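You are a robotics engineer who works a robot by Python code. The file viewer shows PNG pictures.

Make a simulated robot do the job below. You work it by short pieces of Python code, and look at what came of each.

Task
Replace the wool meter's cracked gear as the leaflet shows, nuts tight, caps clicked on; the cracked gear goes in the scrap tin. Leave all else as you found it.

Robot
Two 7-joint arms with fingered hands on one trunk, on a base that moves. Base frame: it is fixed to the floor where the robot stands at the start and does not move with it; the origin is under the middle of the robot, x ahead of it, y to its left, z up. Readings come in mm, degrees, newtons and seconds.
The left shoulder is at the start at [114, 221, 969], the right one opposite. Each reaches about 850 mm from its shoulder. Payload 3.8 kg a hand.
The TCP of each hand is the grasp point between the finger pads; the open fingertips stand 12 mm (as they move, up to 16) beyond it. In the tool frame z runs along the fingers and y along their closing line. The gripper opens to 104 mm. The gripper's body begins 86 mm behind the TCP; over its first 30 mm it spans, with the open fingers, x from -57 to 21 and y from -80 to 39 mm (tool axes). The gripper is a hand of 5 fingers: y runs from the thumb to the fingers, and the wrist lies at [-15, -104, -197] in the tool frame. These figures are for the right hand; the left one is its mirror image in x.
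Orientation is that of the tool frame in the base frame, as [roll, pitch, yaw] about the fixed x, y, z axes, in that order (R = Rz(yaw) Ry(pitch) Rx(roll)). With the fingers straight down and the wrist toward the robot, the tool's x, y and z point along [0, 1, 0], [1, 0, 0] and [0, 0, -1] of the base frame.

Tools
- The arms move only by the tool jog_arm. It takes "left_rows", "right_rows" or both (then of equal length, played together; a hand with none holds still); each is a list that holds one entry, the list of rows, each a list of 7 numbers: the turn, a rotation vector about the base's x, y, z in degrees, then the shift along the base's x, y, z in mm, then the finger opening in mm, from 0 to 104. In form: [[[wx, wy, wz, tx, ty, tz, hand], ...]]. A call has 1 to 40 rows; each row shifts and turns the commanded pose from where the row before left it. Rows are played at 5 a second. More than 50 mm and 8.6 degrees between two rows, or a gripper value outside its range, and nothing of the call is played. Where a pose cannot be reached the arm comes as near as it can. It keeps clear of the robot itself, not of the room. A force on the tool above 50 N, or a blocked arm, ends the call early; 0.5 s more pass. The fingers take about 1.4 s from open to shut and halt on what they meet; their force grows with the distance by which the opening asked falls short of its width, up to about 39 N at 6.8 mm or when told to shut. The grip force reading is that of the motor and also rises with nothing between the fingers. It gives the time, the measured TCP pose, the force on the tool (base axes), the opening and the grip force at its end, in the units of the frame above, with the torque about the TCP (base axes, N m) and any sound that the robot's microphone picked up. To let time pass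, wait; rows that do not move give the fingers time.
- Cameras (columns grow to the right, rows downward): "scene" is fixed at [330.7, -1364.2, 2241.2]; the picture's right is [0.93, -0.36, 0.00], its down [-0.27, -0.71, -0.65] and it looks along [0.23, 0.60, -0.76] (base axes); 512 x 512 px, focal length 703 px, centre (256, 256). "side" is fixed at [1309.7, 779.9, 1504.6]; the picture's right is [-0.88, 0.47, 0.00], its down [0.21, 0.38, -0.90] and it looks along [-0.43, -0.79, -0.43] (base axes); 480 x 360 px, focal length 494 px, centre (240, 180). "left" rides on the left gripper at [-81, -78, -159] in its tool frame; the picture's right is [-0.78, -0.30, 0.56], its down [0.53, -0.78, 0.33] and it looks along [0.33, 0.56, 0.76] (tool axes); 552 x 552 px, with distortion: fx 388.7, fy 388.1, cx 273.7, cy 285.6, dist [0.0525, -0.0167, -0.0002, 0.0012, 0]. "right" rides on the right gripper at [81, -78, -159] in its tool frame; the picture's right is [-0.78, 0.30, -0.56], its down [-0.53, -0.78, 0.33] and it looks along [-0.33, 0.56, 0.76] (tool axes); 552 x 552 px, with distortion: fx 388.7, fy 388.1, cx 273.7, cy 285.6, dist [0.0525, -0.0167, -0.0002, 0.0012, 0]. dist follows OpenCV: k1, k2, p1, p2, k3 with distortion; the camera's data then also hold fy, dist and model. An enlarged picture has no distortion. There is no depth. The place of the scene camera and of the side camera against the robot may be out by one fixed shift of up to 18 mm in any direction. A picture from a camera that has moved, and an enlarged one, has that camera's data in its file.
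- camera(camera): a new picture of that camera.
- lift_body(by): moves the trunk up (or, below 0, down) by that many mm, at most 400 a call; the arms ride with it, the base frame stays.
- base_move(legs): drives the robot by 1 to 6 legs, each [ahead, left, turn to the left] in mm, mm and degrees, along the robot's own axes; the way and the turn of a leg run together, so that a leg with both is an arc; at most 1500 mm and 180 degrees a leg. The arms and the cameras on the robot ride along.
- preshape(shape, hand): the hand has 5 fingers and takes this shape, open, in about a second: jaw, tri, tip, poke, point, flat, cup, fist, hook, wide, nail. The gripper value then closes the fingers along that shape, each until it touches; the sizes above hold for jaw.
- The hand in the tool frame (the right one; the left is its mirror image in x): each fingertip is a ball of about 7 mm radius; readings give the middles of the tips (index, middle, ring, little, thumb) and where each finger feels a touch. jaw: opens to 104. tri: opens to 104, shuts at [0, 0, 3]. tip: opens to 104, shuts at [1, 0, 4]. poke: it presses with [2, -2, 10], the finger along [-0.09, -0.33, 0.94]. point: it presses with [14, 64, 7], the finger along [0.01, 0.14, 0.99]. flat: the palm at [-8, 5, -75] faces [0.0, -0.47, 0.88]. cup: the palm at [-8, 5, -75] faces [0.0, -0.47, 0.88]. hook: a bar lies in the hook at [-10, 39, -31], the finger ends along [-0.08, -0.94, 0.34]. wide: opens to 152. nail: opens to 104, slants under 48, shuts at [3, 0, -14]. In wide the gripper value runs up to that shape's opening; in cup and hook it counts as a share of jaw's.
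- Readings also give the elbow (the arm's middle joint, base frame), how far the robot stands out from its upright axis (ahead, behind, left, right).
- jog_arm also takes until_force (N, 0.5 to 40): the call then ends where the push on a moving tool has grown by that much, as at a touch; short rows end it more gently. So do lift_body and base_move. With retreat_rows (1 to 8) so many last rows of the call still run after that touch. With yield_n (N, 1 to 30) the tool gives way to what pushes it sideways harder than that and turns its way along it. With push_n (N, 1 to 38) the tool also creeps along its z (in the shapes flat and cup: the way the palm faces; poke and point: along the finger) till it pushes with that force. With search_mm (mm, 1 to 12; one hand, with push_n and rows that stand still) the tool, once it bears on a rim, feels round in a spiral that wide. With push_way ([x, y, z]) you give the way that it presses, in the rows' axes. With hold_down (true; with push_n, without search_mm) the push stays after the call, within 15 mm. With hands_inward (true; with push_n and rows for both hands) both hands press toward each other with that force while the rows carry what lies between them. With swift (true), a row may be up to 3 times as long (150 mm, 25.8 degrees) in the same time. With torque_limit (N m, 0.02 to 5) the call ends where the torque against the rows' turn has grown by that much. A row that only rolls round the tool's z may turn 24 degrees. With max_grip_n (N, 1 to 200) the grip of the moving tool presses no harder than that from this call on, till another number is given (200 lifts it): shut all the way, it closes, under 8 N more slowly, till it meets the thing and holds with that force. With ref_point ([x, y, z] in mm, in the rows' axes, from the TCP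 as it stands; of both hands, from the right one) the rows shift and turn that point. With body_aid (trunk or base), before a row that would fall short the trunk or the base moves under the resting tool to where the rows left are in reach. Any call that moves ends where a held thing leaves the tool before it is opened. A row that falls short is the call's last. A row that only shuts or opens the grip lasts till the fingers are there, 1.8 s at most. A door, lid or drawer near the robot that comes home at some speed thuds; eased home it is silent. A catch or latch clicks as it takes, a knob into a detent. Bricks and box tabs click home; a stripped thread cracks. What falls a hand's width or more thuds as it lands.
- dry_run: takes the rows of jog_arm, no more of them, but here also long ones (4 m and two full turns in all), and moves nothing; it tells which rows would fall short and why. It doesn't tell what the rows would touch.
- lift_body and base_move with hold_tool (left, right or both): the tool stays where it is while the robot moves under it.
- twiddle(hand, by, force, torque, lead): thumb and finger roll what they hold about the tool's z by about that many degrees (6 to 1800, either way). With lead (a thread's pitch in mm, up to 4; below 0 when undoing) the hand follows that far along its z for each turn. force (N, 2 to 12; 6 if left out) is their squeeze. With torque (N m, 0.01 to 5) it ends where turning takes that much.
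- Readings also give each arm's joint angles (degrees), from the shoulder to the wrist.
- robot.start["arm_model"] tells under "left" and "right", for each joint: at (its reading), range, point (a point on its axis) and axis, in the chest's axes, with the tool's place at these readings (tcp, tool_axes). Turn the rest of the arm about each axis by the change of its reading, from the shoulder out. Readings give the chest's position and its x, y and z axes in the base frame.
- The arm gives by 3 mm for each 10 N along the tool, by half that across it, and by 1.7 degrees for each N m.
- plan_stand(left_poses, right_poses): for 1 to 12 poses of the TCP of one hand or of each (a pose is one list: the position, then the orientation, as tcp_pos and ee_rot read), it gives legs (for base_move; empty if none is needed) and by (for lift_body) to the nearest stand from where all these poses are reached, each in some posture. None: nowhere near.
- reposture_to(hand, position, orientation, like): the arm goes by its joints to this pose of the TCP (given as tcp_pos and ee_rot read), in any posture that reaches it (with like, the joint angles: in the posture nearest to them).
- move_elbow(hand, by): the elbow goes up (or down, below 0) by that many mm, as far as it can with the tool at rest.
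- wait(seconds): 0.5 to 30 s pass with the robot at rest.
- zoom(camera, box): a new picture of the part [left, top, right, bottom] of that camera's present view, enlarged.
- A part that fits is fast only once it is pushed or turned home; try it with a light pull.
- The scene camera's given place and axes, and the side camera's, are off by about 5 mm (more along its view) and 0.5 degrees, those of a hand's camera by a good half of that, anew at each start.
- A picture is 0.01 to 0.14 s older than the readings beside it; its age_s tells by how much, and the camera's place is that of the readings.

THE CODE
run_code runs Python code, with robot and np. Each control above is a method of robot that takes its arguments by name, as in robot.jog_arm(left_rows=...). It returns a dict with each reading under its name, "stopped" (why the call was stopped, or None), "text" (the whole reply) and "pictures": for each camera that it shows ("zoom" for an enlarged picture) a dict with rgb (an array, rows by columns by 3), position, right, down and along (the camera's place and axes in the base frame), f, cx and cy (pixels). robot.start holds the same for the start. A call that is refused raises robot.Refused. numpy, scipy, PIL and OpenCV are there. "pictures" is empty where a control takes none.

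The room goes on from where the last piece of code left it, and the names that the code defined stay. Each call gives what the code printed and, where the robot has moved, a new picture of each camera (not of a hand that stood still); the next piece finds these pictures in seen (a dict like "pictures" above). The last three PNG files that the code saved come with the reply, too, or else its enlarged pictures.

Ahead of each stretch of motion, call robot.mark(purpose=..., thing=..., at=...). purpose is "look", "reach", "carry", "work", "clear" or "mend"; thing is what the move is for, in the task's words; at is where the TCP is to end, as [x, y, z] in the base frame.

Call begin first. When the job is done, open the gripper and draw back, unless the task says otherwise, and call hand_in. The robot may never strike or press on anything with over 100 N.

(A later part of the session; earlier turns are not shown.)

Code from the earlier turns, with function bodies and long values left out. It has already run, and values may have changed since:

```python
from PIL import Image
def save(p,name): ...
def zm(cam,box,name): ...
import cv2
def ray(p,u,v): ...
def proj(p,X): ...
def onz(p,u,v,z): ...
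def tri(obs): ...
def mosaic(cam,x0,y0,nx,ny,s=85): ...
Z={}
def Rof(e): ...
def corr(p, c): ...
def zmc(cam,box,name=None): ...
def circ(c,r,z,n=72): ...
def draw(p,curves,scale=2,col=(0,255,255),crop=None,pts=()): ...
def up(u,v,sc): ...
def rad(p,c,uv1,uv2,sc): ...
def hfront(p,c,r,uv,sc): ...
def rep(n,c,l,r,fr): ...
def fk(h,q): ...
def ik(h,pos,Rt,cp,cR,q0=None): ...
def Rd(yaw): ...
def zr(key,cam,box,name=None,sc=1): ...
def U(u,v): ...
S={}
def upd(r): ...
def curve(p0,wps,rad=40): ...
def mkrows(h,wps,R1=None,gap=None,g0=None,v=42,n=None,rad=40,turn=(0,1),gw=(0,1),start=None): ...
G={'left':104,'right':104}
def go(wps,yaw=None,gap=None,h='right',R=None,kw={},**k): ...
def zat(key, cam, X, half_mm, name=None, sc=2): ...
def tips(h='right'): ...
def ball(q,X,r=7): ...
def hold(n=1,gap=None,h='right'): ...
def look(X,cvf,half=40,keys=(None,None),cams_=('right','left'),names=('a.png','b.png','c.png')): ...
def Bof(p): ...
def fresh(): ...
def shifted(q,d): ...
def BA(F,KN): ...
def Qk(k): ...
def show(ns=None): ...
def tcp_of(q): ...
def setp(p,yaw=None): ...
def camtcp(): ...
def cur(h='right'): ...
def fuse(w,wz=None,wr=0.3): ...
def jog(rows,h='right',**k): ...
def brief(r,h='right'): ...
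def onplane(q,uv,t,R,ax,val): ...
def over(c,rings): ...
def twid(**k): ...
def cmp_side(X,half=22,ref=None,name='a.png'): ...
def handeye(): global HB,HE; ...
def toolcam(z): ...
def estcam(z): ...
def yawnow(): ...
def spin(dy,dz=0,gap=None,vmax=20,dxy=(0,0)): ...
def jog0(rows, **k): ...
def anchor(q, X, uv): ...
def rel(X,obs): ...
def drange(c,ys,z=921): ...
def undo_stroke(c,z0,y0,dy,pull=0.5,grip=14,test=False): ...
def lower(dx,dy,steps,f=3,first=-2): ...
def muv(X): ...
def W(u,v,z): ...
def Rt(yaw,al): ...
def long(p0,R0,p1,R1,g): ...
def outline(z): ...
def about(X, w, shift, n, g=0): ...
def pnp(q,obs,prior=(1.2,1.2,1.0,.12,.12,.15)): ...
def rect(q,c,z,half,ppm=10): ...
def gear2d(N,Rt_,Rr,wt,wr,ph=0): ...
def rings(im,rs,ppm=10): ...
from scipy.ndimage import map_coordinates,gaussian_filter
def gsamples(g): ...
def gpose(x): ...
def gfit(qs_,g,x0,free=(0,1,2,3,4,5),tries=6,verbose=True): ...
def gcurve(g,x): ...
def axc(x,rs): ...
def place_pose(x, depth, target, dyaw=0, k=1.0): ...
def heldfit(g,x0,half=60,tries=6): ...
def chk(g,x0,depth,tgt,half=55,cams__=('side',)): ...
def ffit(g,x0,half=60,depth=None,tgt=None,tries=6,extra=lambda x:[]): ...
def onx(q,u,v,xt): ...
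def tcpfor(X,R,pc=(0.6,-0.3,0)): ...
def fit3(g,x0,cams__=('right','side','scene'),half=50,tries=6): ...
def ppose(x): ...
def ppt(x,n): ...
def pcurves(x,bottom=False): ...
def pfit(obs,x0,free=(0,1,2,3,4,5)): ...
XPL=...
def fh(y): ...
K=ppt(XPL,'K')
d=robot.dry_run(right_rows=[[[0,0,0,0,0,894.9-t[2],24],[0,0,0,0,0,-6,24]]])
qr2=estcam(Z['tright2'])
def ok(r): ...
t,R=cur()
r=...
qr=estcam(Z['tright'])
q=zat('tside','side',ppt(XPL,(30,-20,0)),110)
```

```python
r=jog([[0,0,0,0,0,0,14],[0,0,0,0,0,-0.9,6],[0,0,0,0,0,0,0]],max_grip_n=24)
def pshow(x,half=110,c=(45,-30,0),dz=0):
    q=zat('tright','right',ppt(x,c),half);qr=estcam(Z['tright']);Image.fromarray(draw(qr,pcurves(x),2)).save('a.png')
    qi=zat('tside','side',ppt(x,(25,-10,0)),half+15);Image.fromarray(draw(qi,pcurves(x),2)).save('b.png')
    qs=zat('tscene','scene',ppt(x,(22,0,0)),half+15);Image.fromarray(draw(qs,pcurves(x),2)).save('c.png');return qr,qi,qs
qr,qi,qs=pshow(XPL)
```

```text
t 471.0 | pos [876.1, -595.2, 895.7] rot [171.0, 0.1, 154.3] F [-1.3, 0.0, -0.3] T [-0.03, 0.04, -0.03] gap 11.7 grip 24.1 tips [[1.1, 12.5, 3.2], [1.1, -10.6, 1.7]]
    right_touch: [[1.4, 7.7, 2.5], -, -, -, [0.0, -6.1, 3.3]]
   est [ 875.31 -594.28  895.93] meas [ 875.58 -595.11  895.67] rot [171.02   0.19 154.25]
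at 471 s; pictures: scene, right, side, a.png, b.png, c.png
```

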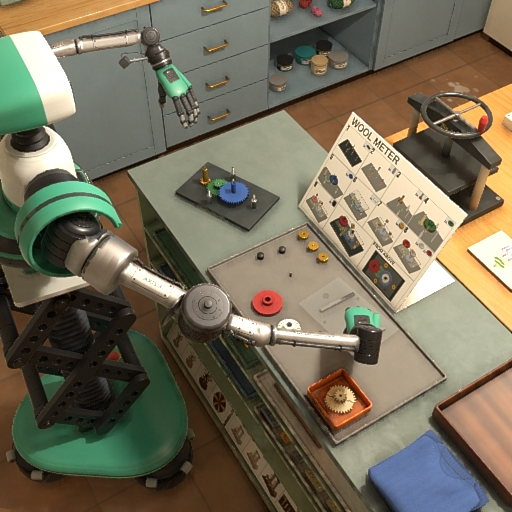

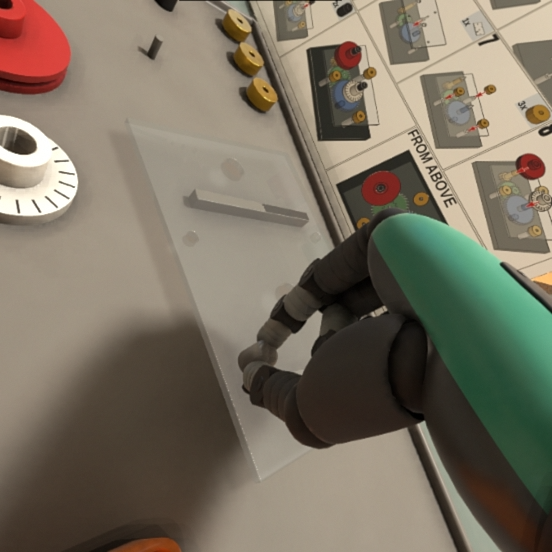

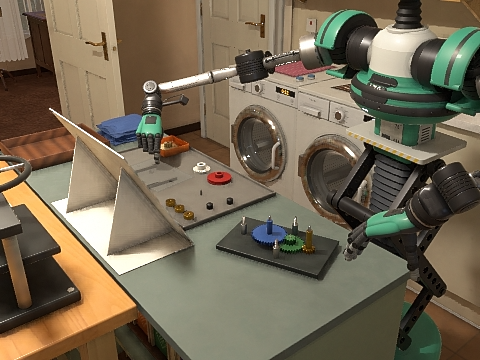

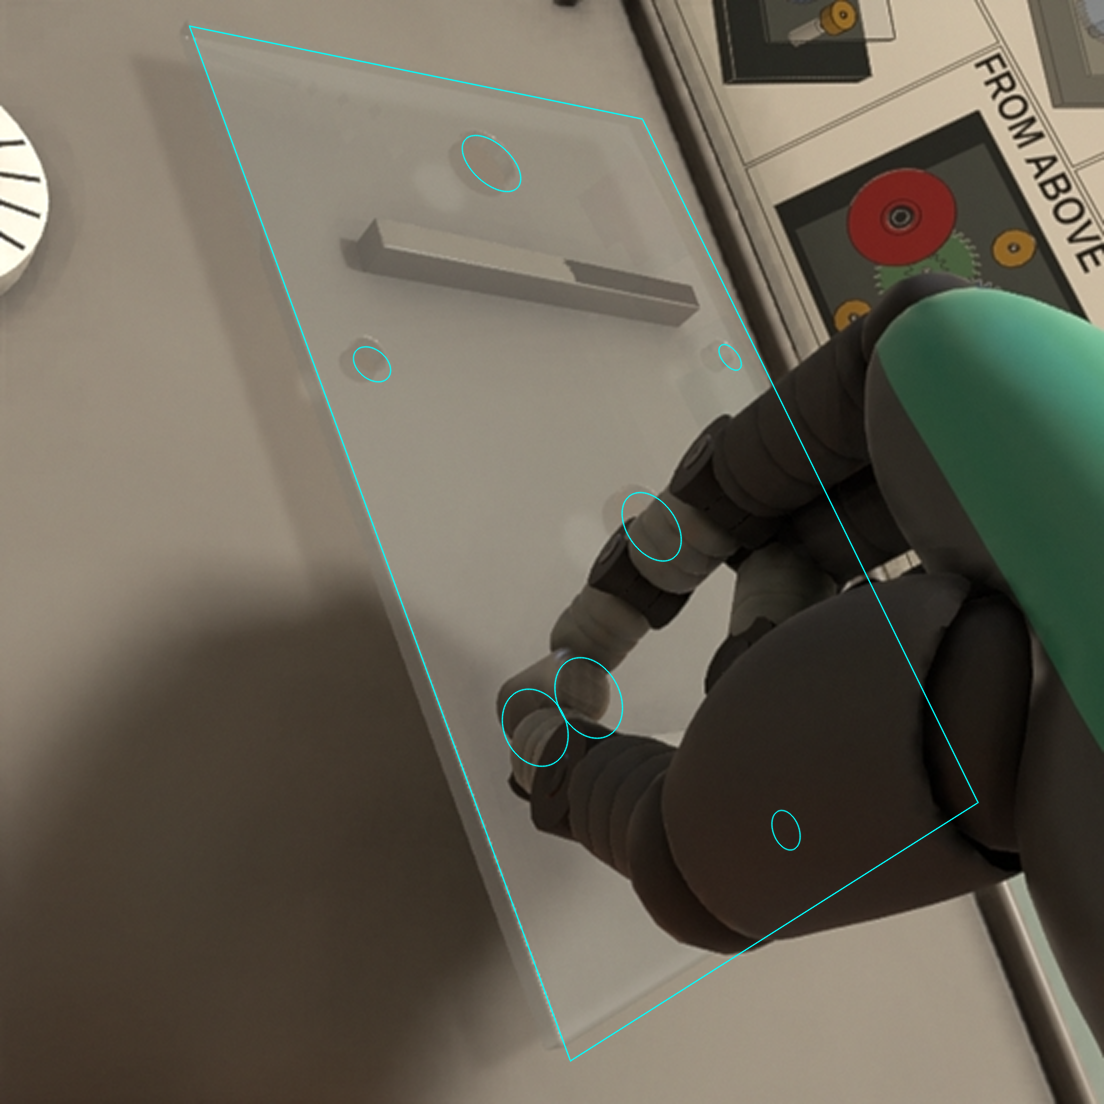

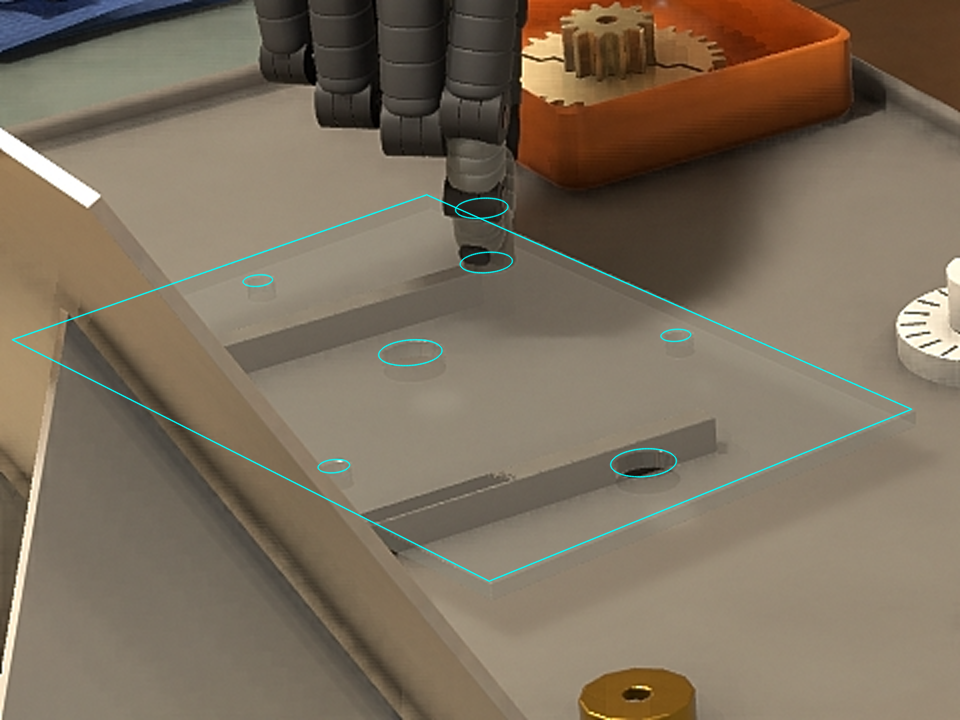

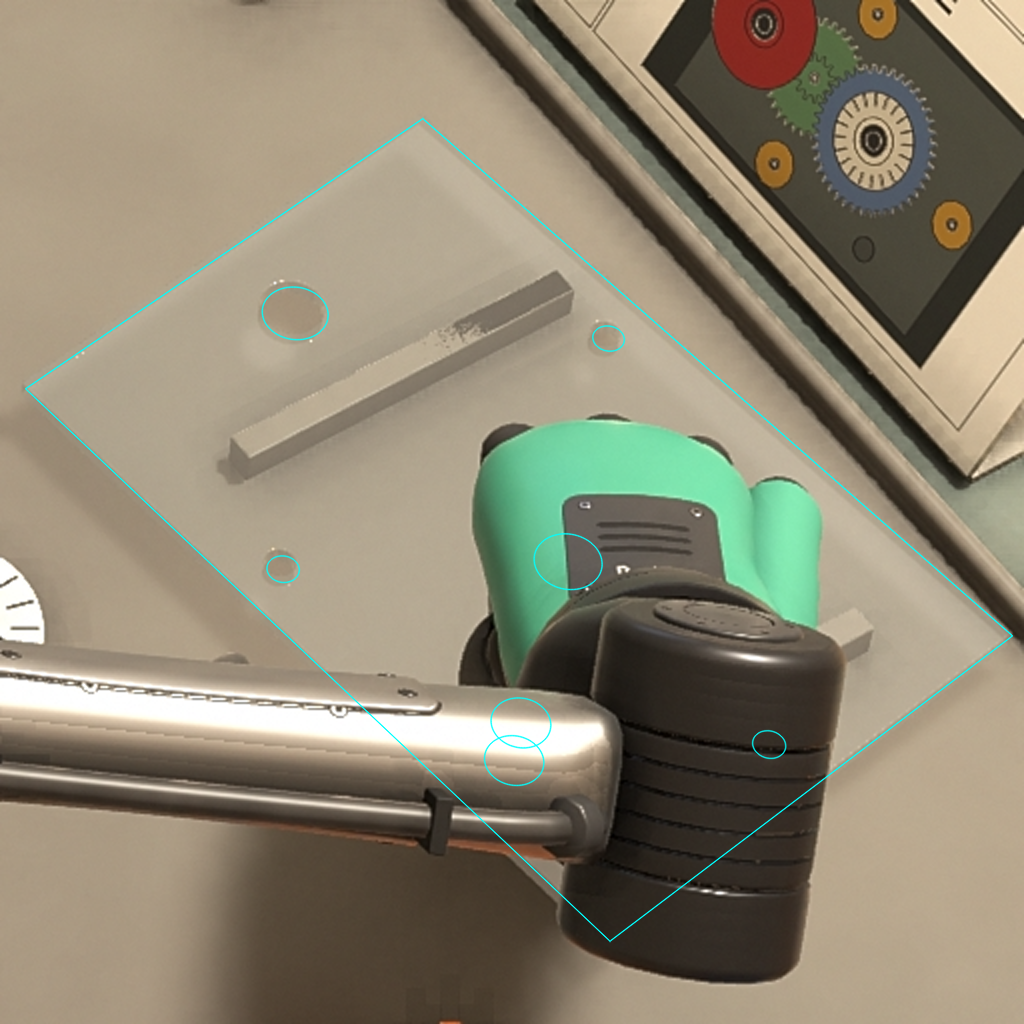

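```python
robot.mark(purpose='carry',thing='clear plate',at=[772,-105,920.5])
t,R=cur();Rh=Rt(154.3,13.5)
r=go([t+[0,0,32]],R=Rh,gap=0,v=8,turn=(0.05,0.8))
t2,R2=cur();dR=R2@R.T;tp,Rp=ppose(XPL)
x0=XPL+[0,0.8,32,0,0,0]
qr,qi,qs=pshow(x0)
```

```text
t 472.7 | pos [875.0, -596.1, 926.7] rot [166.6, 0.0, 154.1] F [-0.2, 0.0, -0.8] T [-0.13, 0.02, 0.02] gap 11.6 grip 24.0 tips [[2.3, 12.6, 2.9], [-1.8, -9.9, 1.8]]
    right_touch: [[1.4, 8.1, 1.7], -, -, -, [-1.4, -5.2, 3.0]]
   est [ 875.21 -594.81  927.54] meas [ 874.91 -596.4   926.37] rot [166.53  -0.   154.24]
at 473 s; pictures: scene, right, side, a.png, b.png, c.png
```

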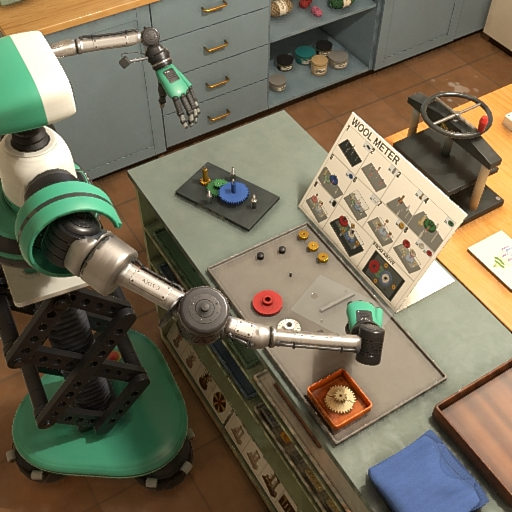

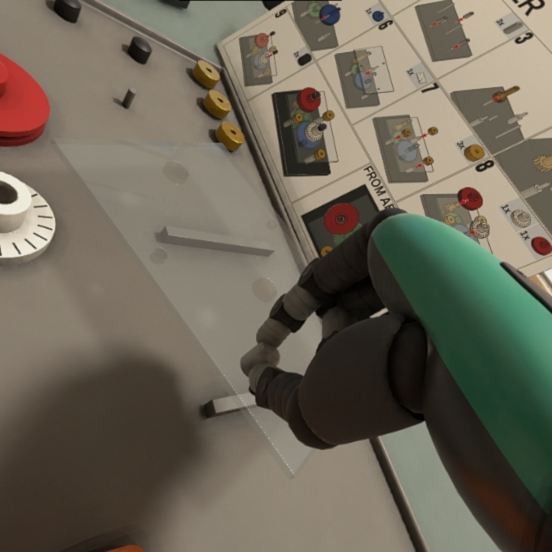

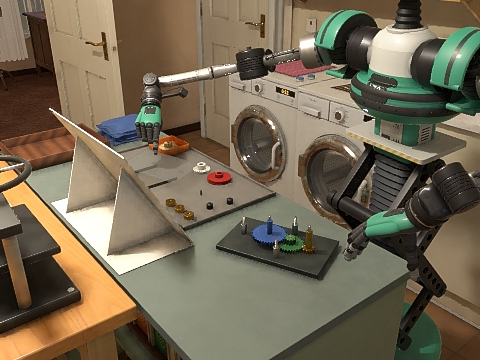

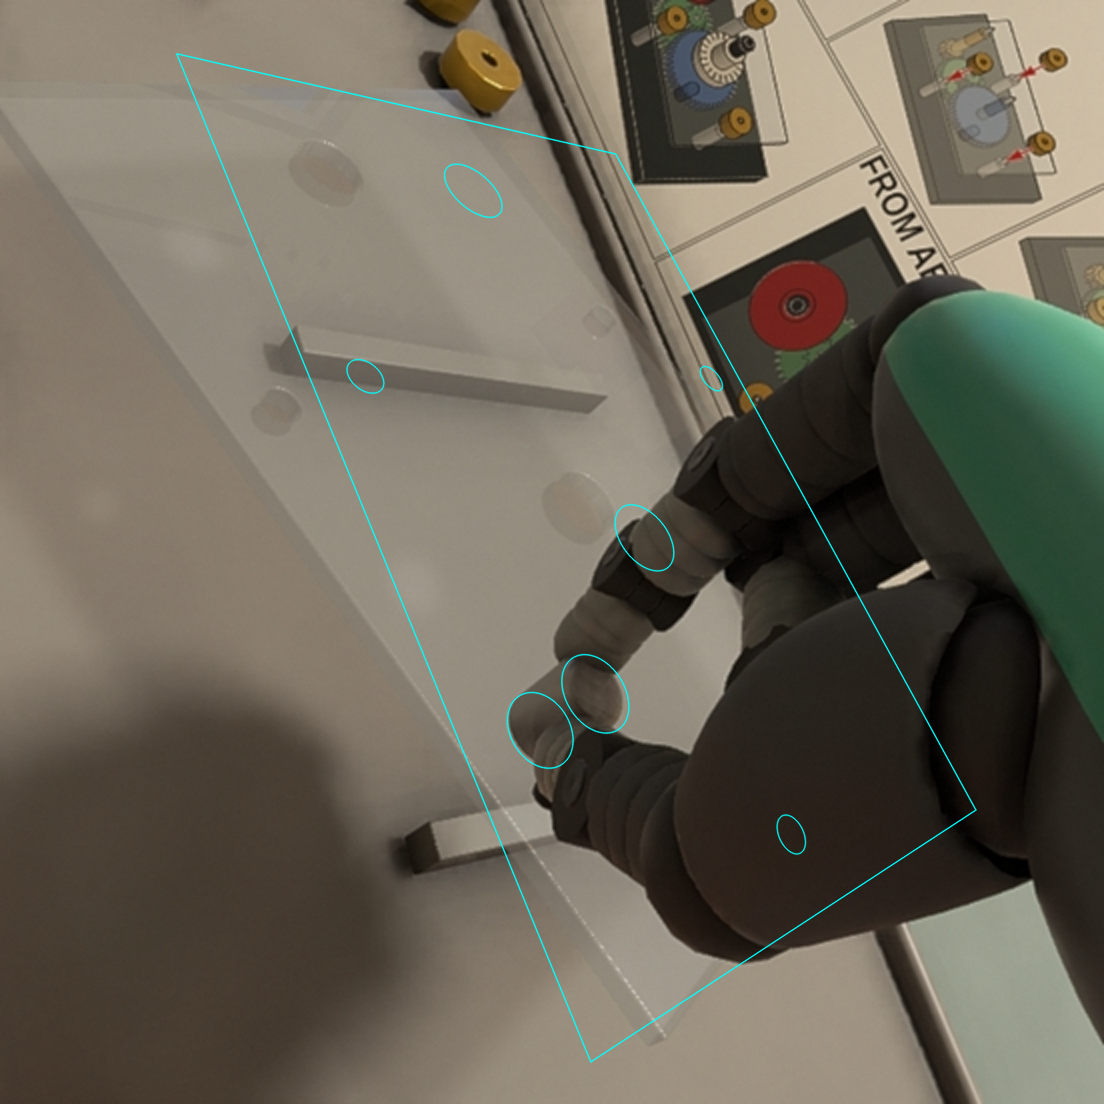

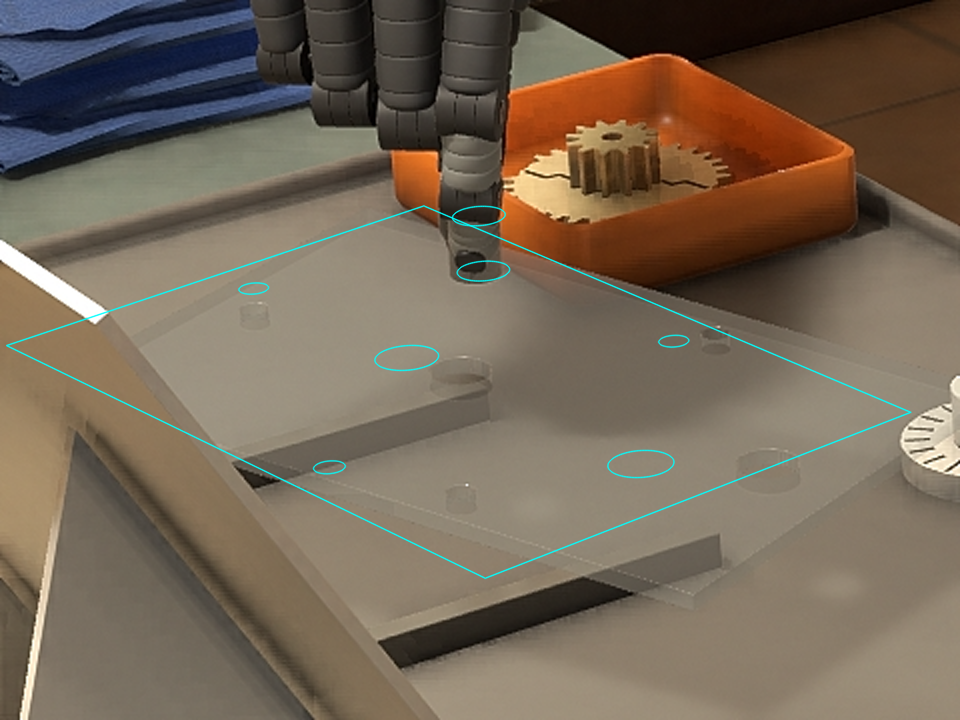

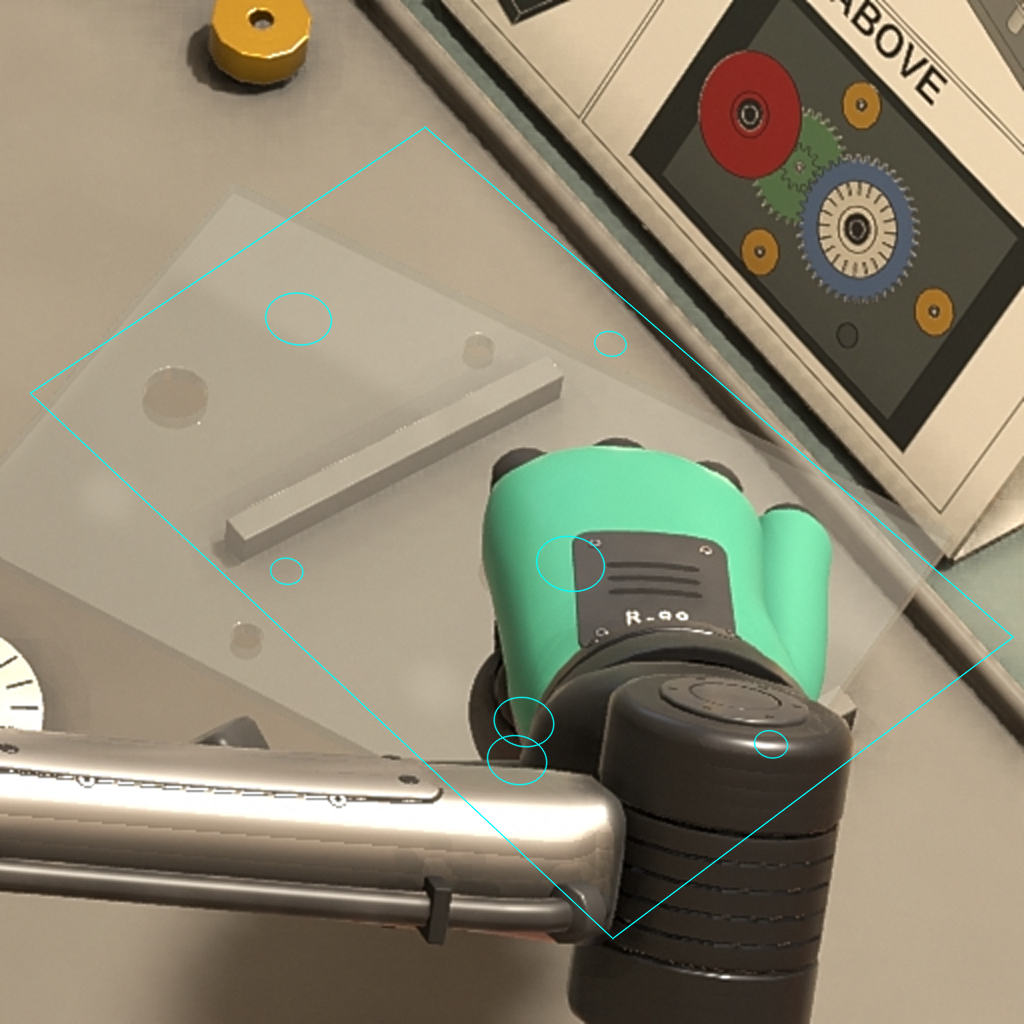

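```python
x=pfit([(qs,{'R':(175,394),'B':(478,347),'A':(246,636),'c2':(236,186),'c3':(957,544)}),
 (qi,{'R':(769,463),'A':(716,333),'D':(461,369),'C':(254,310),'B':(461,492),'c2':(694,594)})],x0+[0,0,0,0,0,15])
print(ppt(x,'K'),ppt(x,(75,-50,0)),cur()[0])
for q,n in((qr,'a.png'),(qi,'b.png'),(qs,'c.png')): Image.fromarray(draw(q,pcurves(x),2)).save(n)
XH1=x.copy()
```

```text
plate [ 877.87 -505.25  907.24   -3.32   -1.18  -57.1 ] rms 0.43 max 1.23
[ 876.25 -594.31  928.4 ] [ 876.58 -595.23  912.43] [ 875.21 -594.81  927.54]
at 473 s; pictures: a.png, b.png, c.png
```

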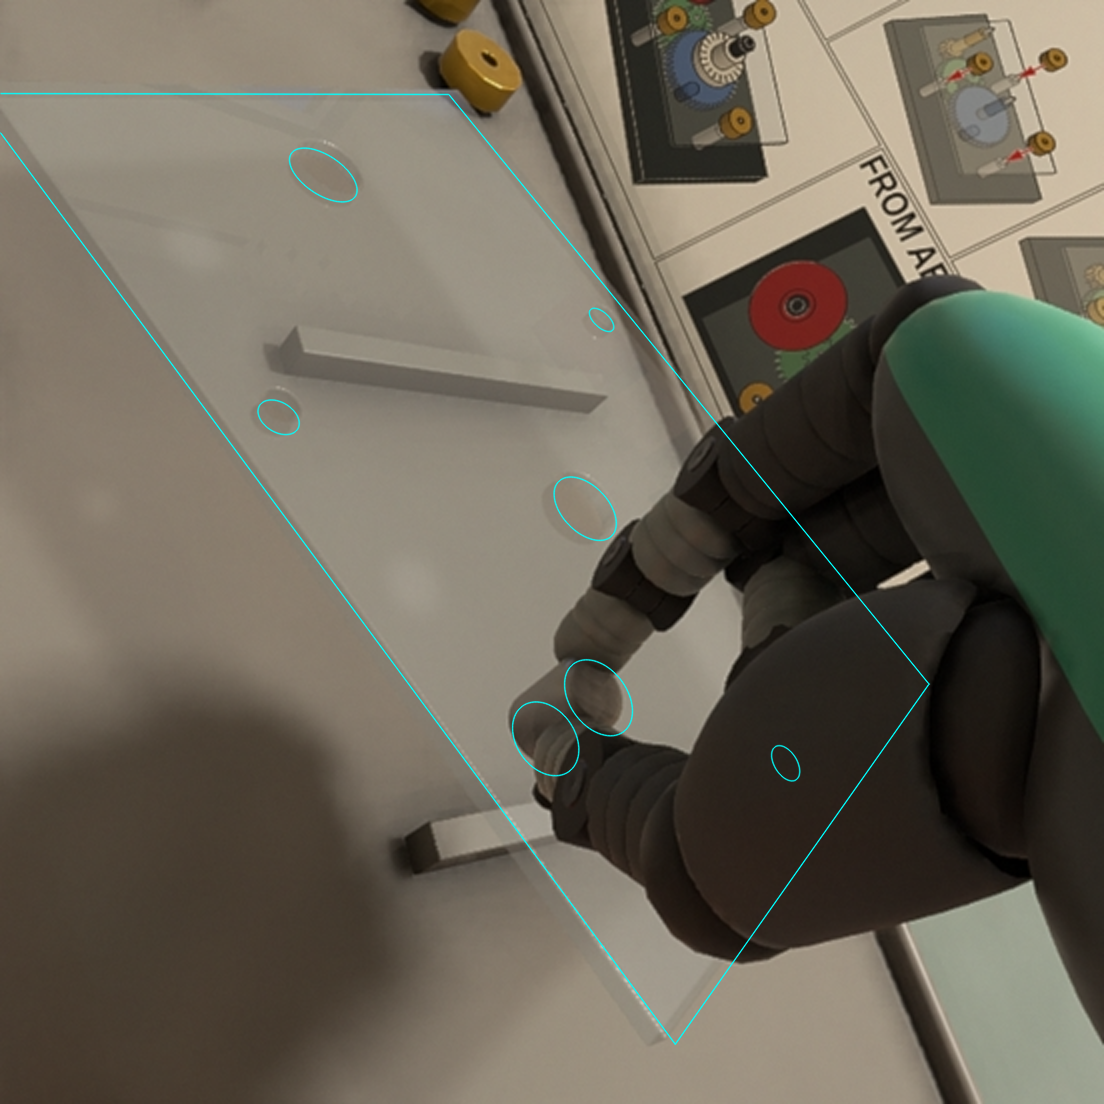

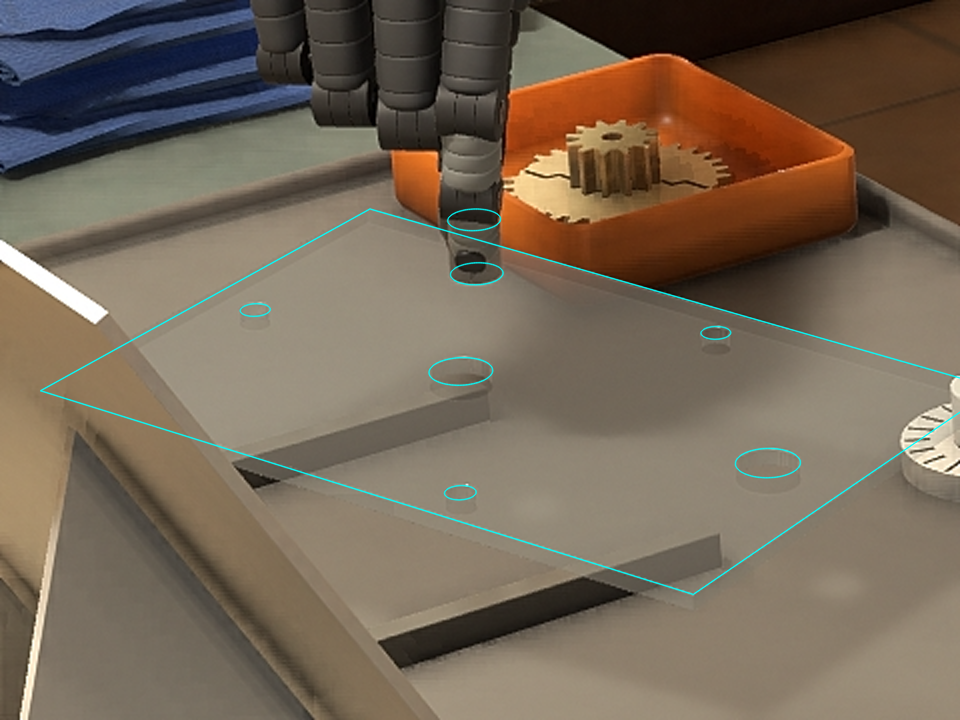

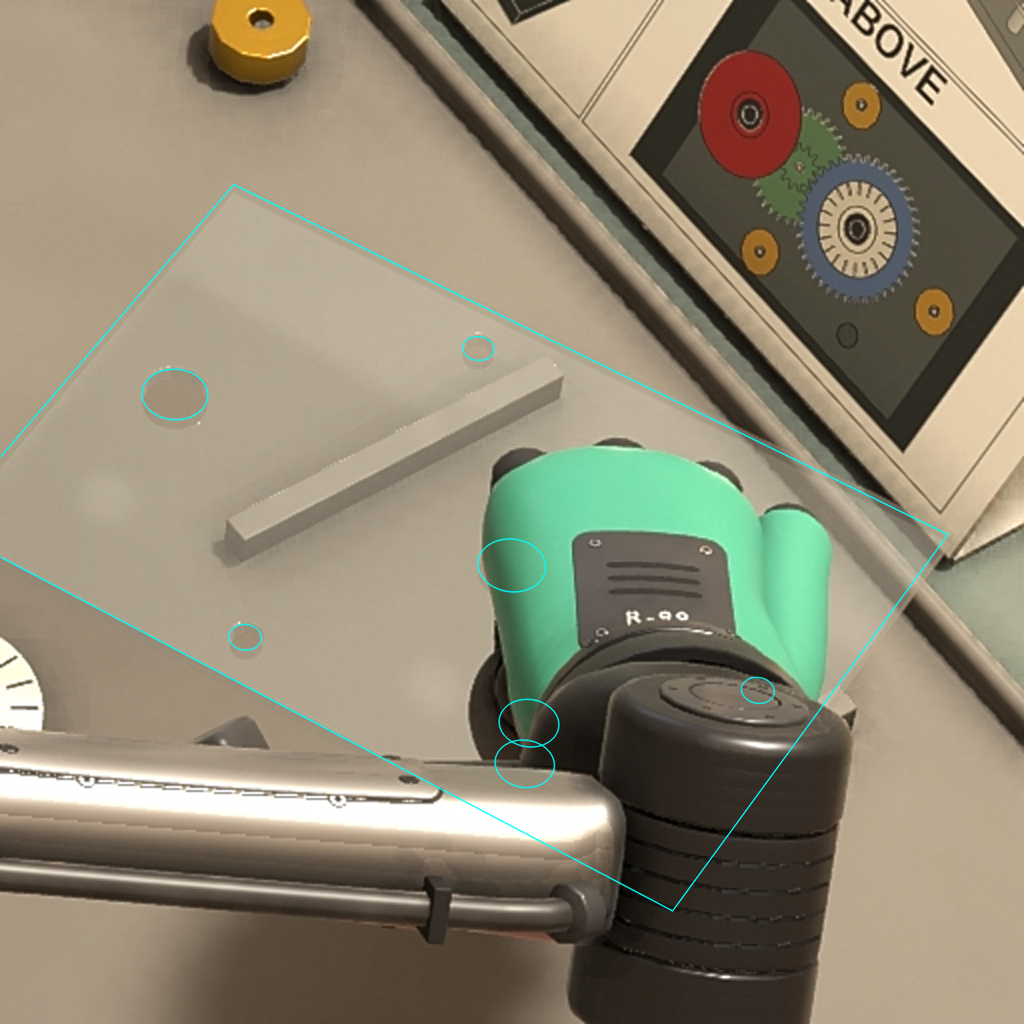

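```python
r=robot.wait(seconds=1.5);brief(r)
qr,qi,qs=pshow(XH1)
```

```text
t 474.2 | pos [876.7, -593.6, 927.1] rot [166.6, -0.1, 154.1] F [0.0, -0.7, -1.8] T [-0.11, 0.03, -0.02] gap 11.8 grip 23.5 tips [[2.3, 12.6, 2.9], [3.4, -9.8, 1.6]]
    right_mean force: [0.12, 0.16, -1.49]
    right_touch: [[1.5, 8.5, 3.1], -, -, -, [2.2, -6.6, 3.3]]
at 474 s; pictures: scene, side, a.png, b.png, c.png
```

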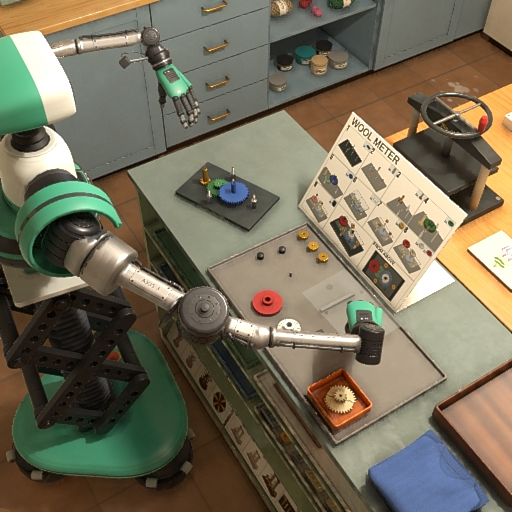

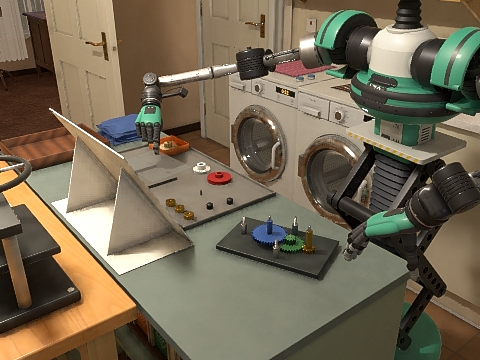

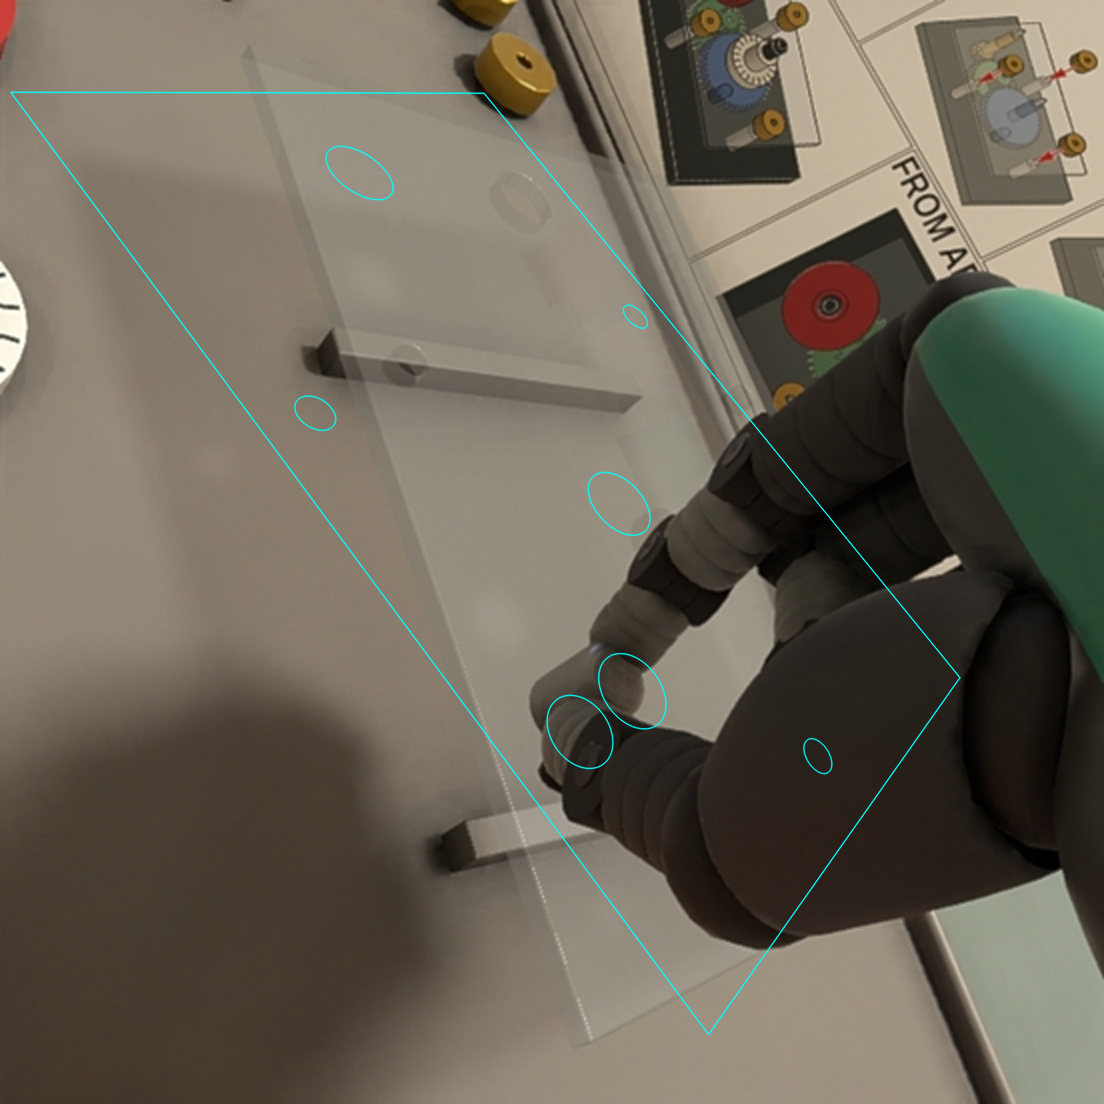

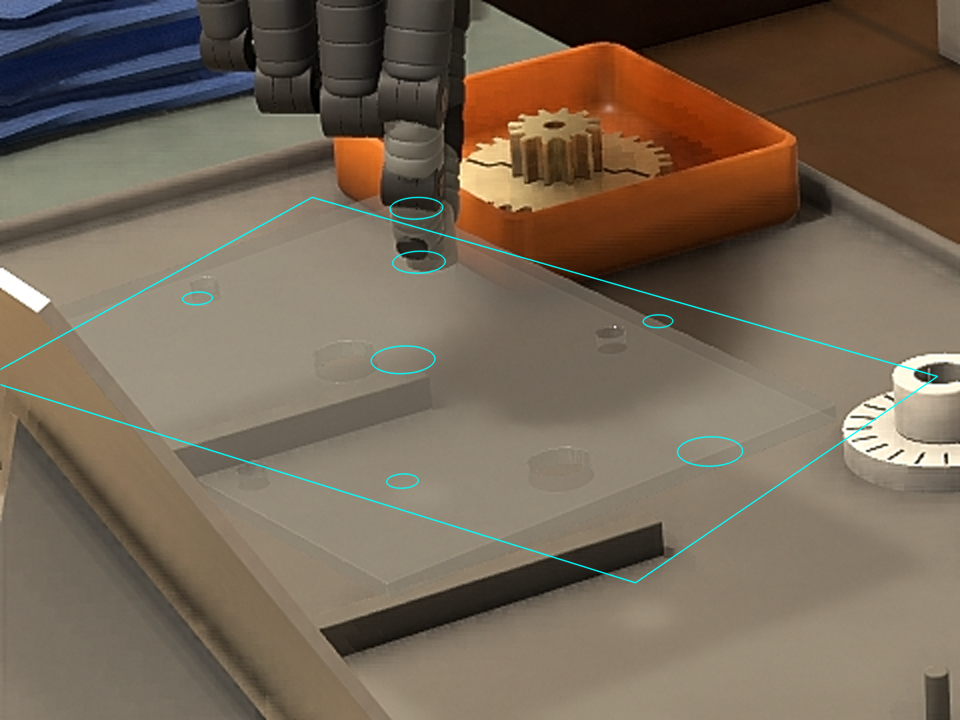

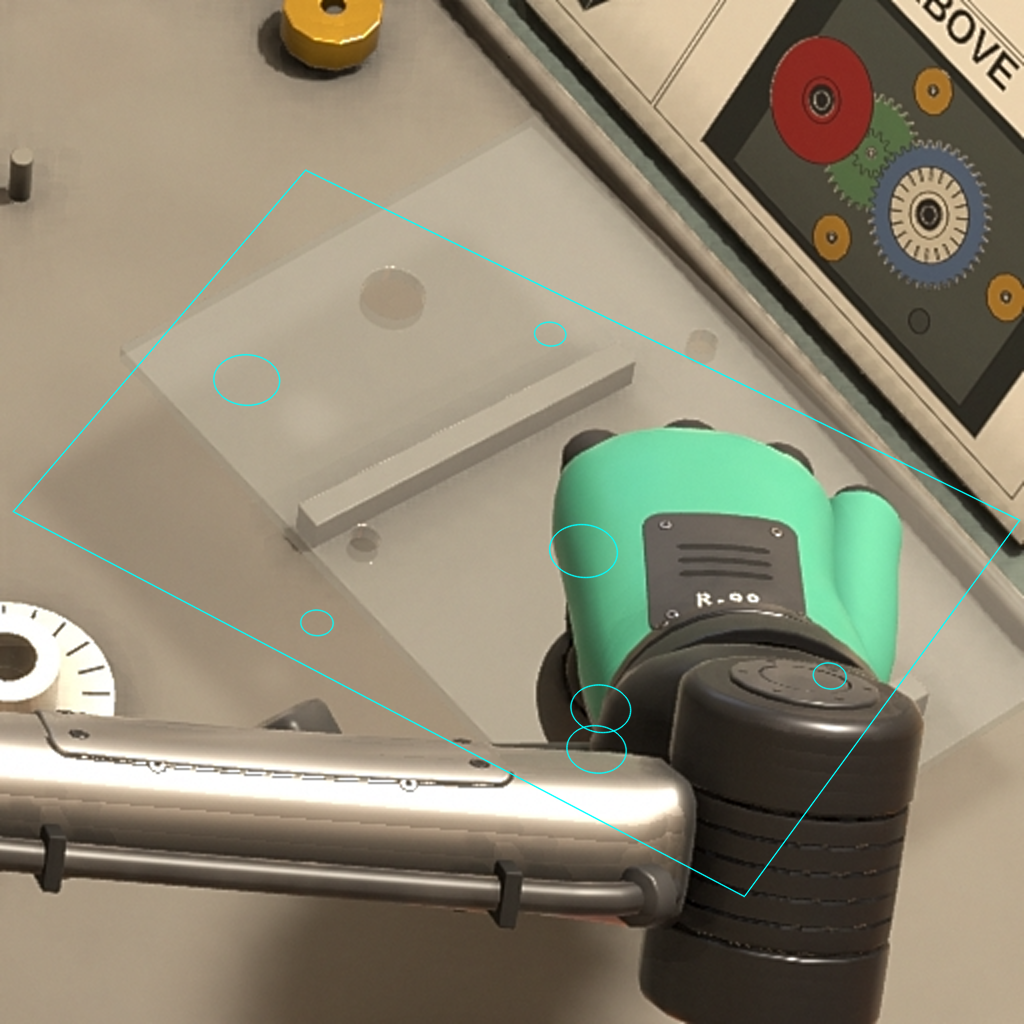

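```python
ims=[]
for i in range(8):
    r=robot.wait(seconds=0.5);upd(r)
    z=robot.zoom(camera='right',box=[20,100,340,420])['pictures']['zoom']['rgb']
    z=np.clip((z.astype(float)-90)*3+100,0,255).astype(np.uint8);ims.append(cv2.resize(z,(400,400)))
    print(r['t'],r['right_fingertips'][0],r['right_fingertips'][4],r['right_grasp_force'],r['right_touch'])
Image.fromarray(np.vstack([np.hstack(ims[:4]),np.hstack(ims[4:])])).save('a.png')
```

```text
474.7 [2.3, 12.6, 2.9] [1.9, -10.0, 1.3] 23.9 [[1.7, 8.5, 2.8], None, None, None, [1.6, -6.4, 3.0]]
475.2 [2.3, 12.6, 2.9] [1.9, -10.0, 1.3] 24.0 [[1.5, 7.9, 2.9], None, None, None, [2.4, -6.3, 2.4]]
475.7 [2.3, 12.6, 2.9] [1.9, -10.0, 1.3] 24.2 [[2.1, 7.2, 3.0], None, None, None, [1.6, -6.2, 2.3]]
476.2 [2.3, 12.6, 2.9] [1.9, -10.0, 1.3] 23.9 [[2.4, 6.8, 2.3], None, None, None, [2.2, -6.0, 3.4]]
476.7 [1.5, 12.0, 3.1] [1.9, -10.0, 1.3] 24.0 [[0.3, 7.7, 1.4], None, None, None, [0.9, -6.1, 2.4]]
477.2 [1.5, 12.0, 3.1] [1.9, -10.0, 1.3] 24.1 [[1.1, 7.8, 1.8], None, None, None, [0.7, -6.0, 2.8]]
477.8 [1.5, 12.0, 3.1] [1.0, -9.1, 1.1] 24.4 [[0.9, 7.9, 2.1], None, None, None, [0.8, -5.5, 2.5]]
478.3 [1.5, 12.0, 3.1] [1.0, -9.1, 1.1] 24.1 [[1.6, 7.5, 2.4], None, None, None, [1.2, -6.4, 3.1]]
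at 478 s; pictures: scene, side, a.png
```

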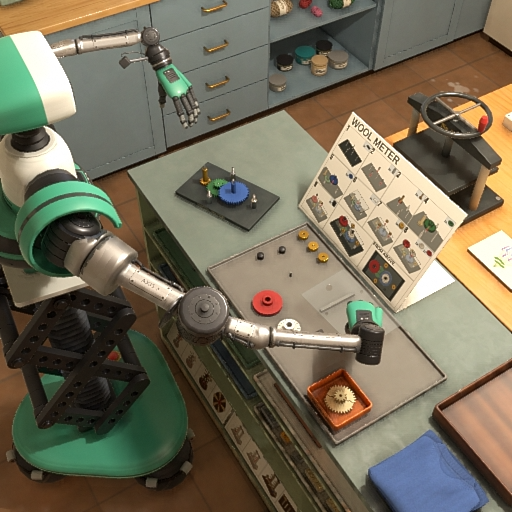

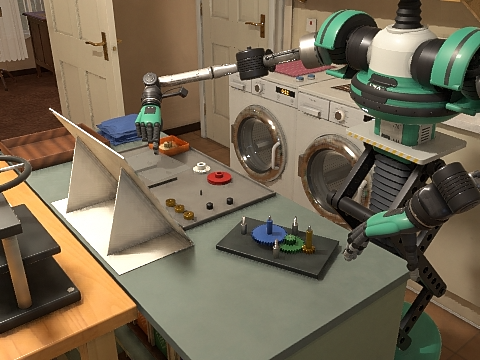

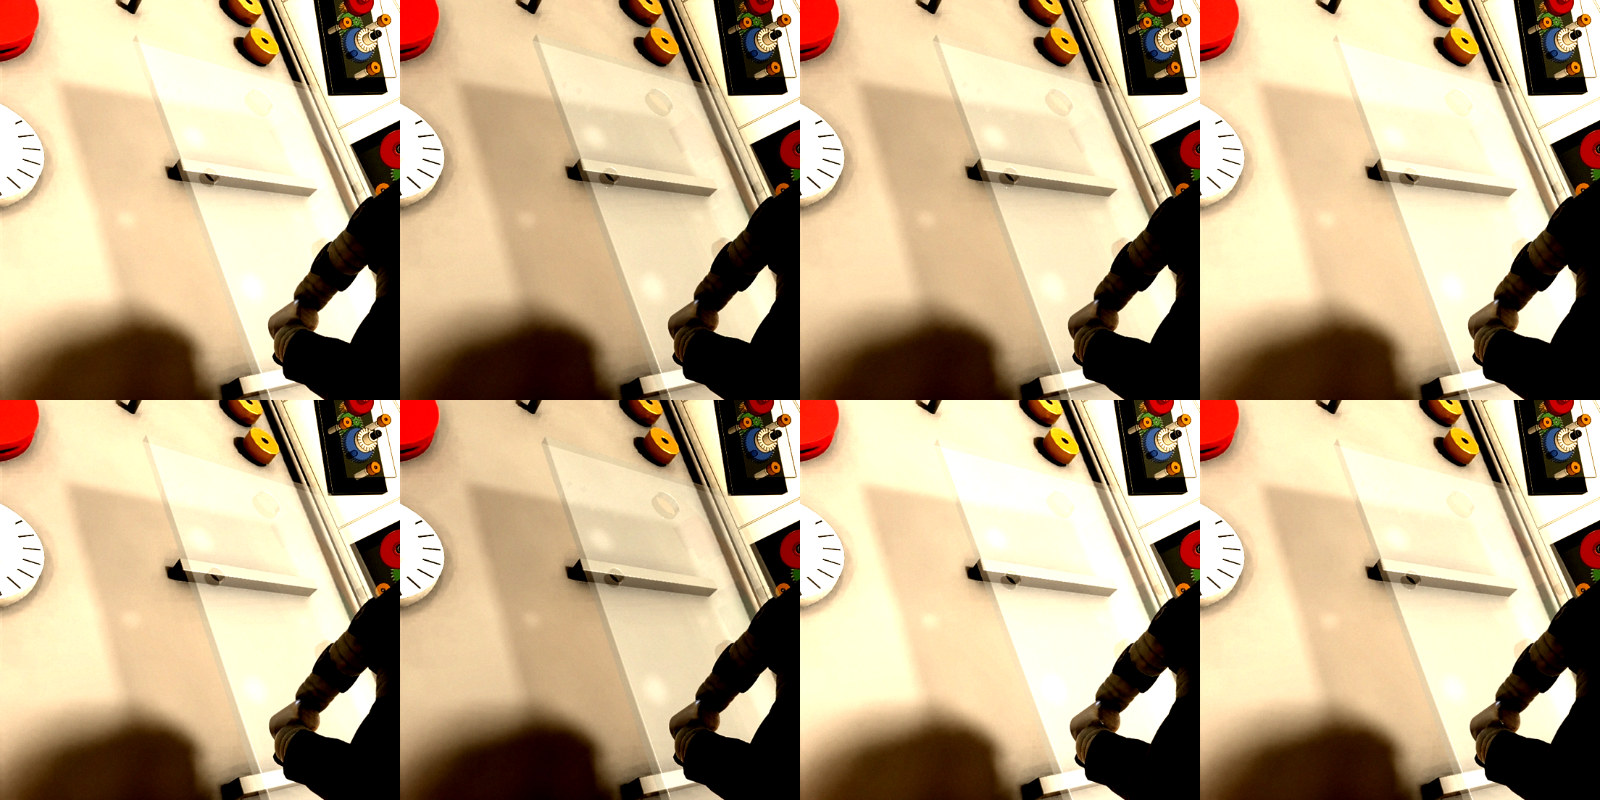

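```python
x0=XPL+[4,0,27,-2.5,0,-3]
def enh(q,k=2.5):
    im=q['rgb'].astype(float);g_=np.stack([gaussian_filter(im[...,c],25) for c in range(3)],-1);q=dict(q);q['rgb']=np.clip(128+(im-g_)*k+(g_-128)*0.6,0,255).astype(np.uint8);return q
def pshow(x,half=110,c=(45,-30,0),ov=False,cs=('right','side','scene')):
    out=[]
    for cam,nm in zip(cs,('a.png','b.png','c.png')):
        q=zat('t'+cam,cam,ppt(x,c if cam=='right' else (22,-5,0)),half if cam=='right' else half+12)
        if cam=='right': q=estcam(Z['tright'])
        Image.fromarray(draw(enh(q),pcurves(x) if ov else [],2)).save(nm);out.append(q)
    return out
qr,qi,qs=pshow(x0)
```

```text
at 478 s; pictures: a.png, b.png, c.png
```

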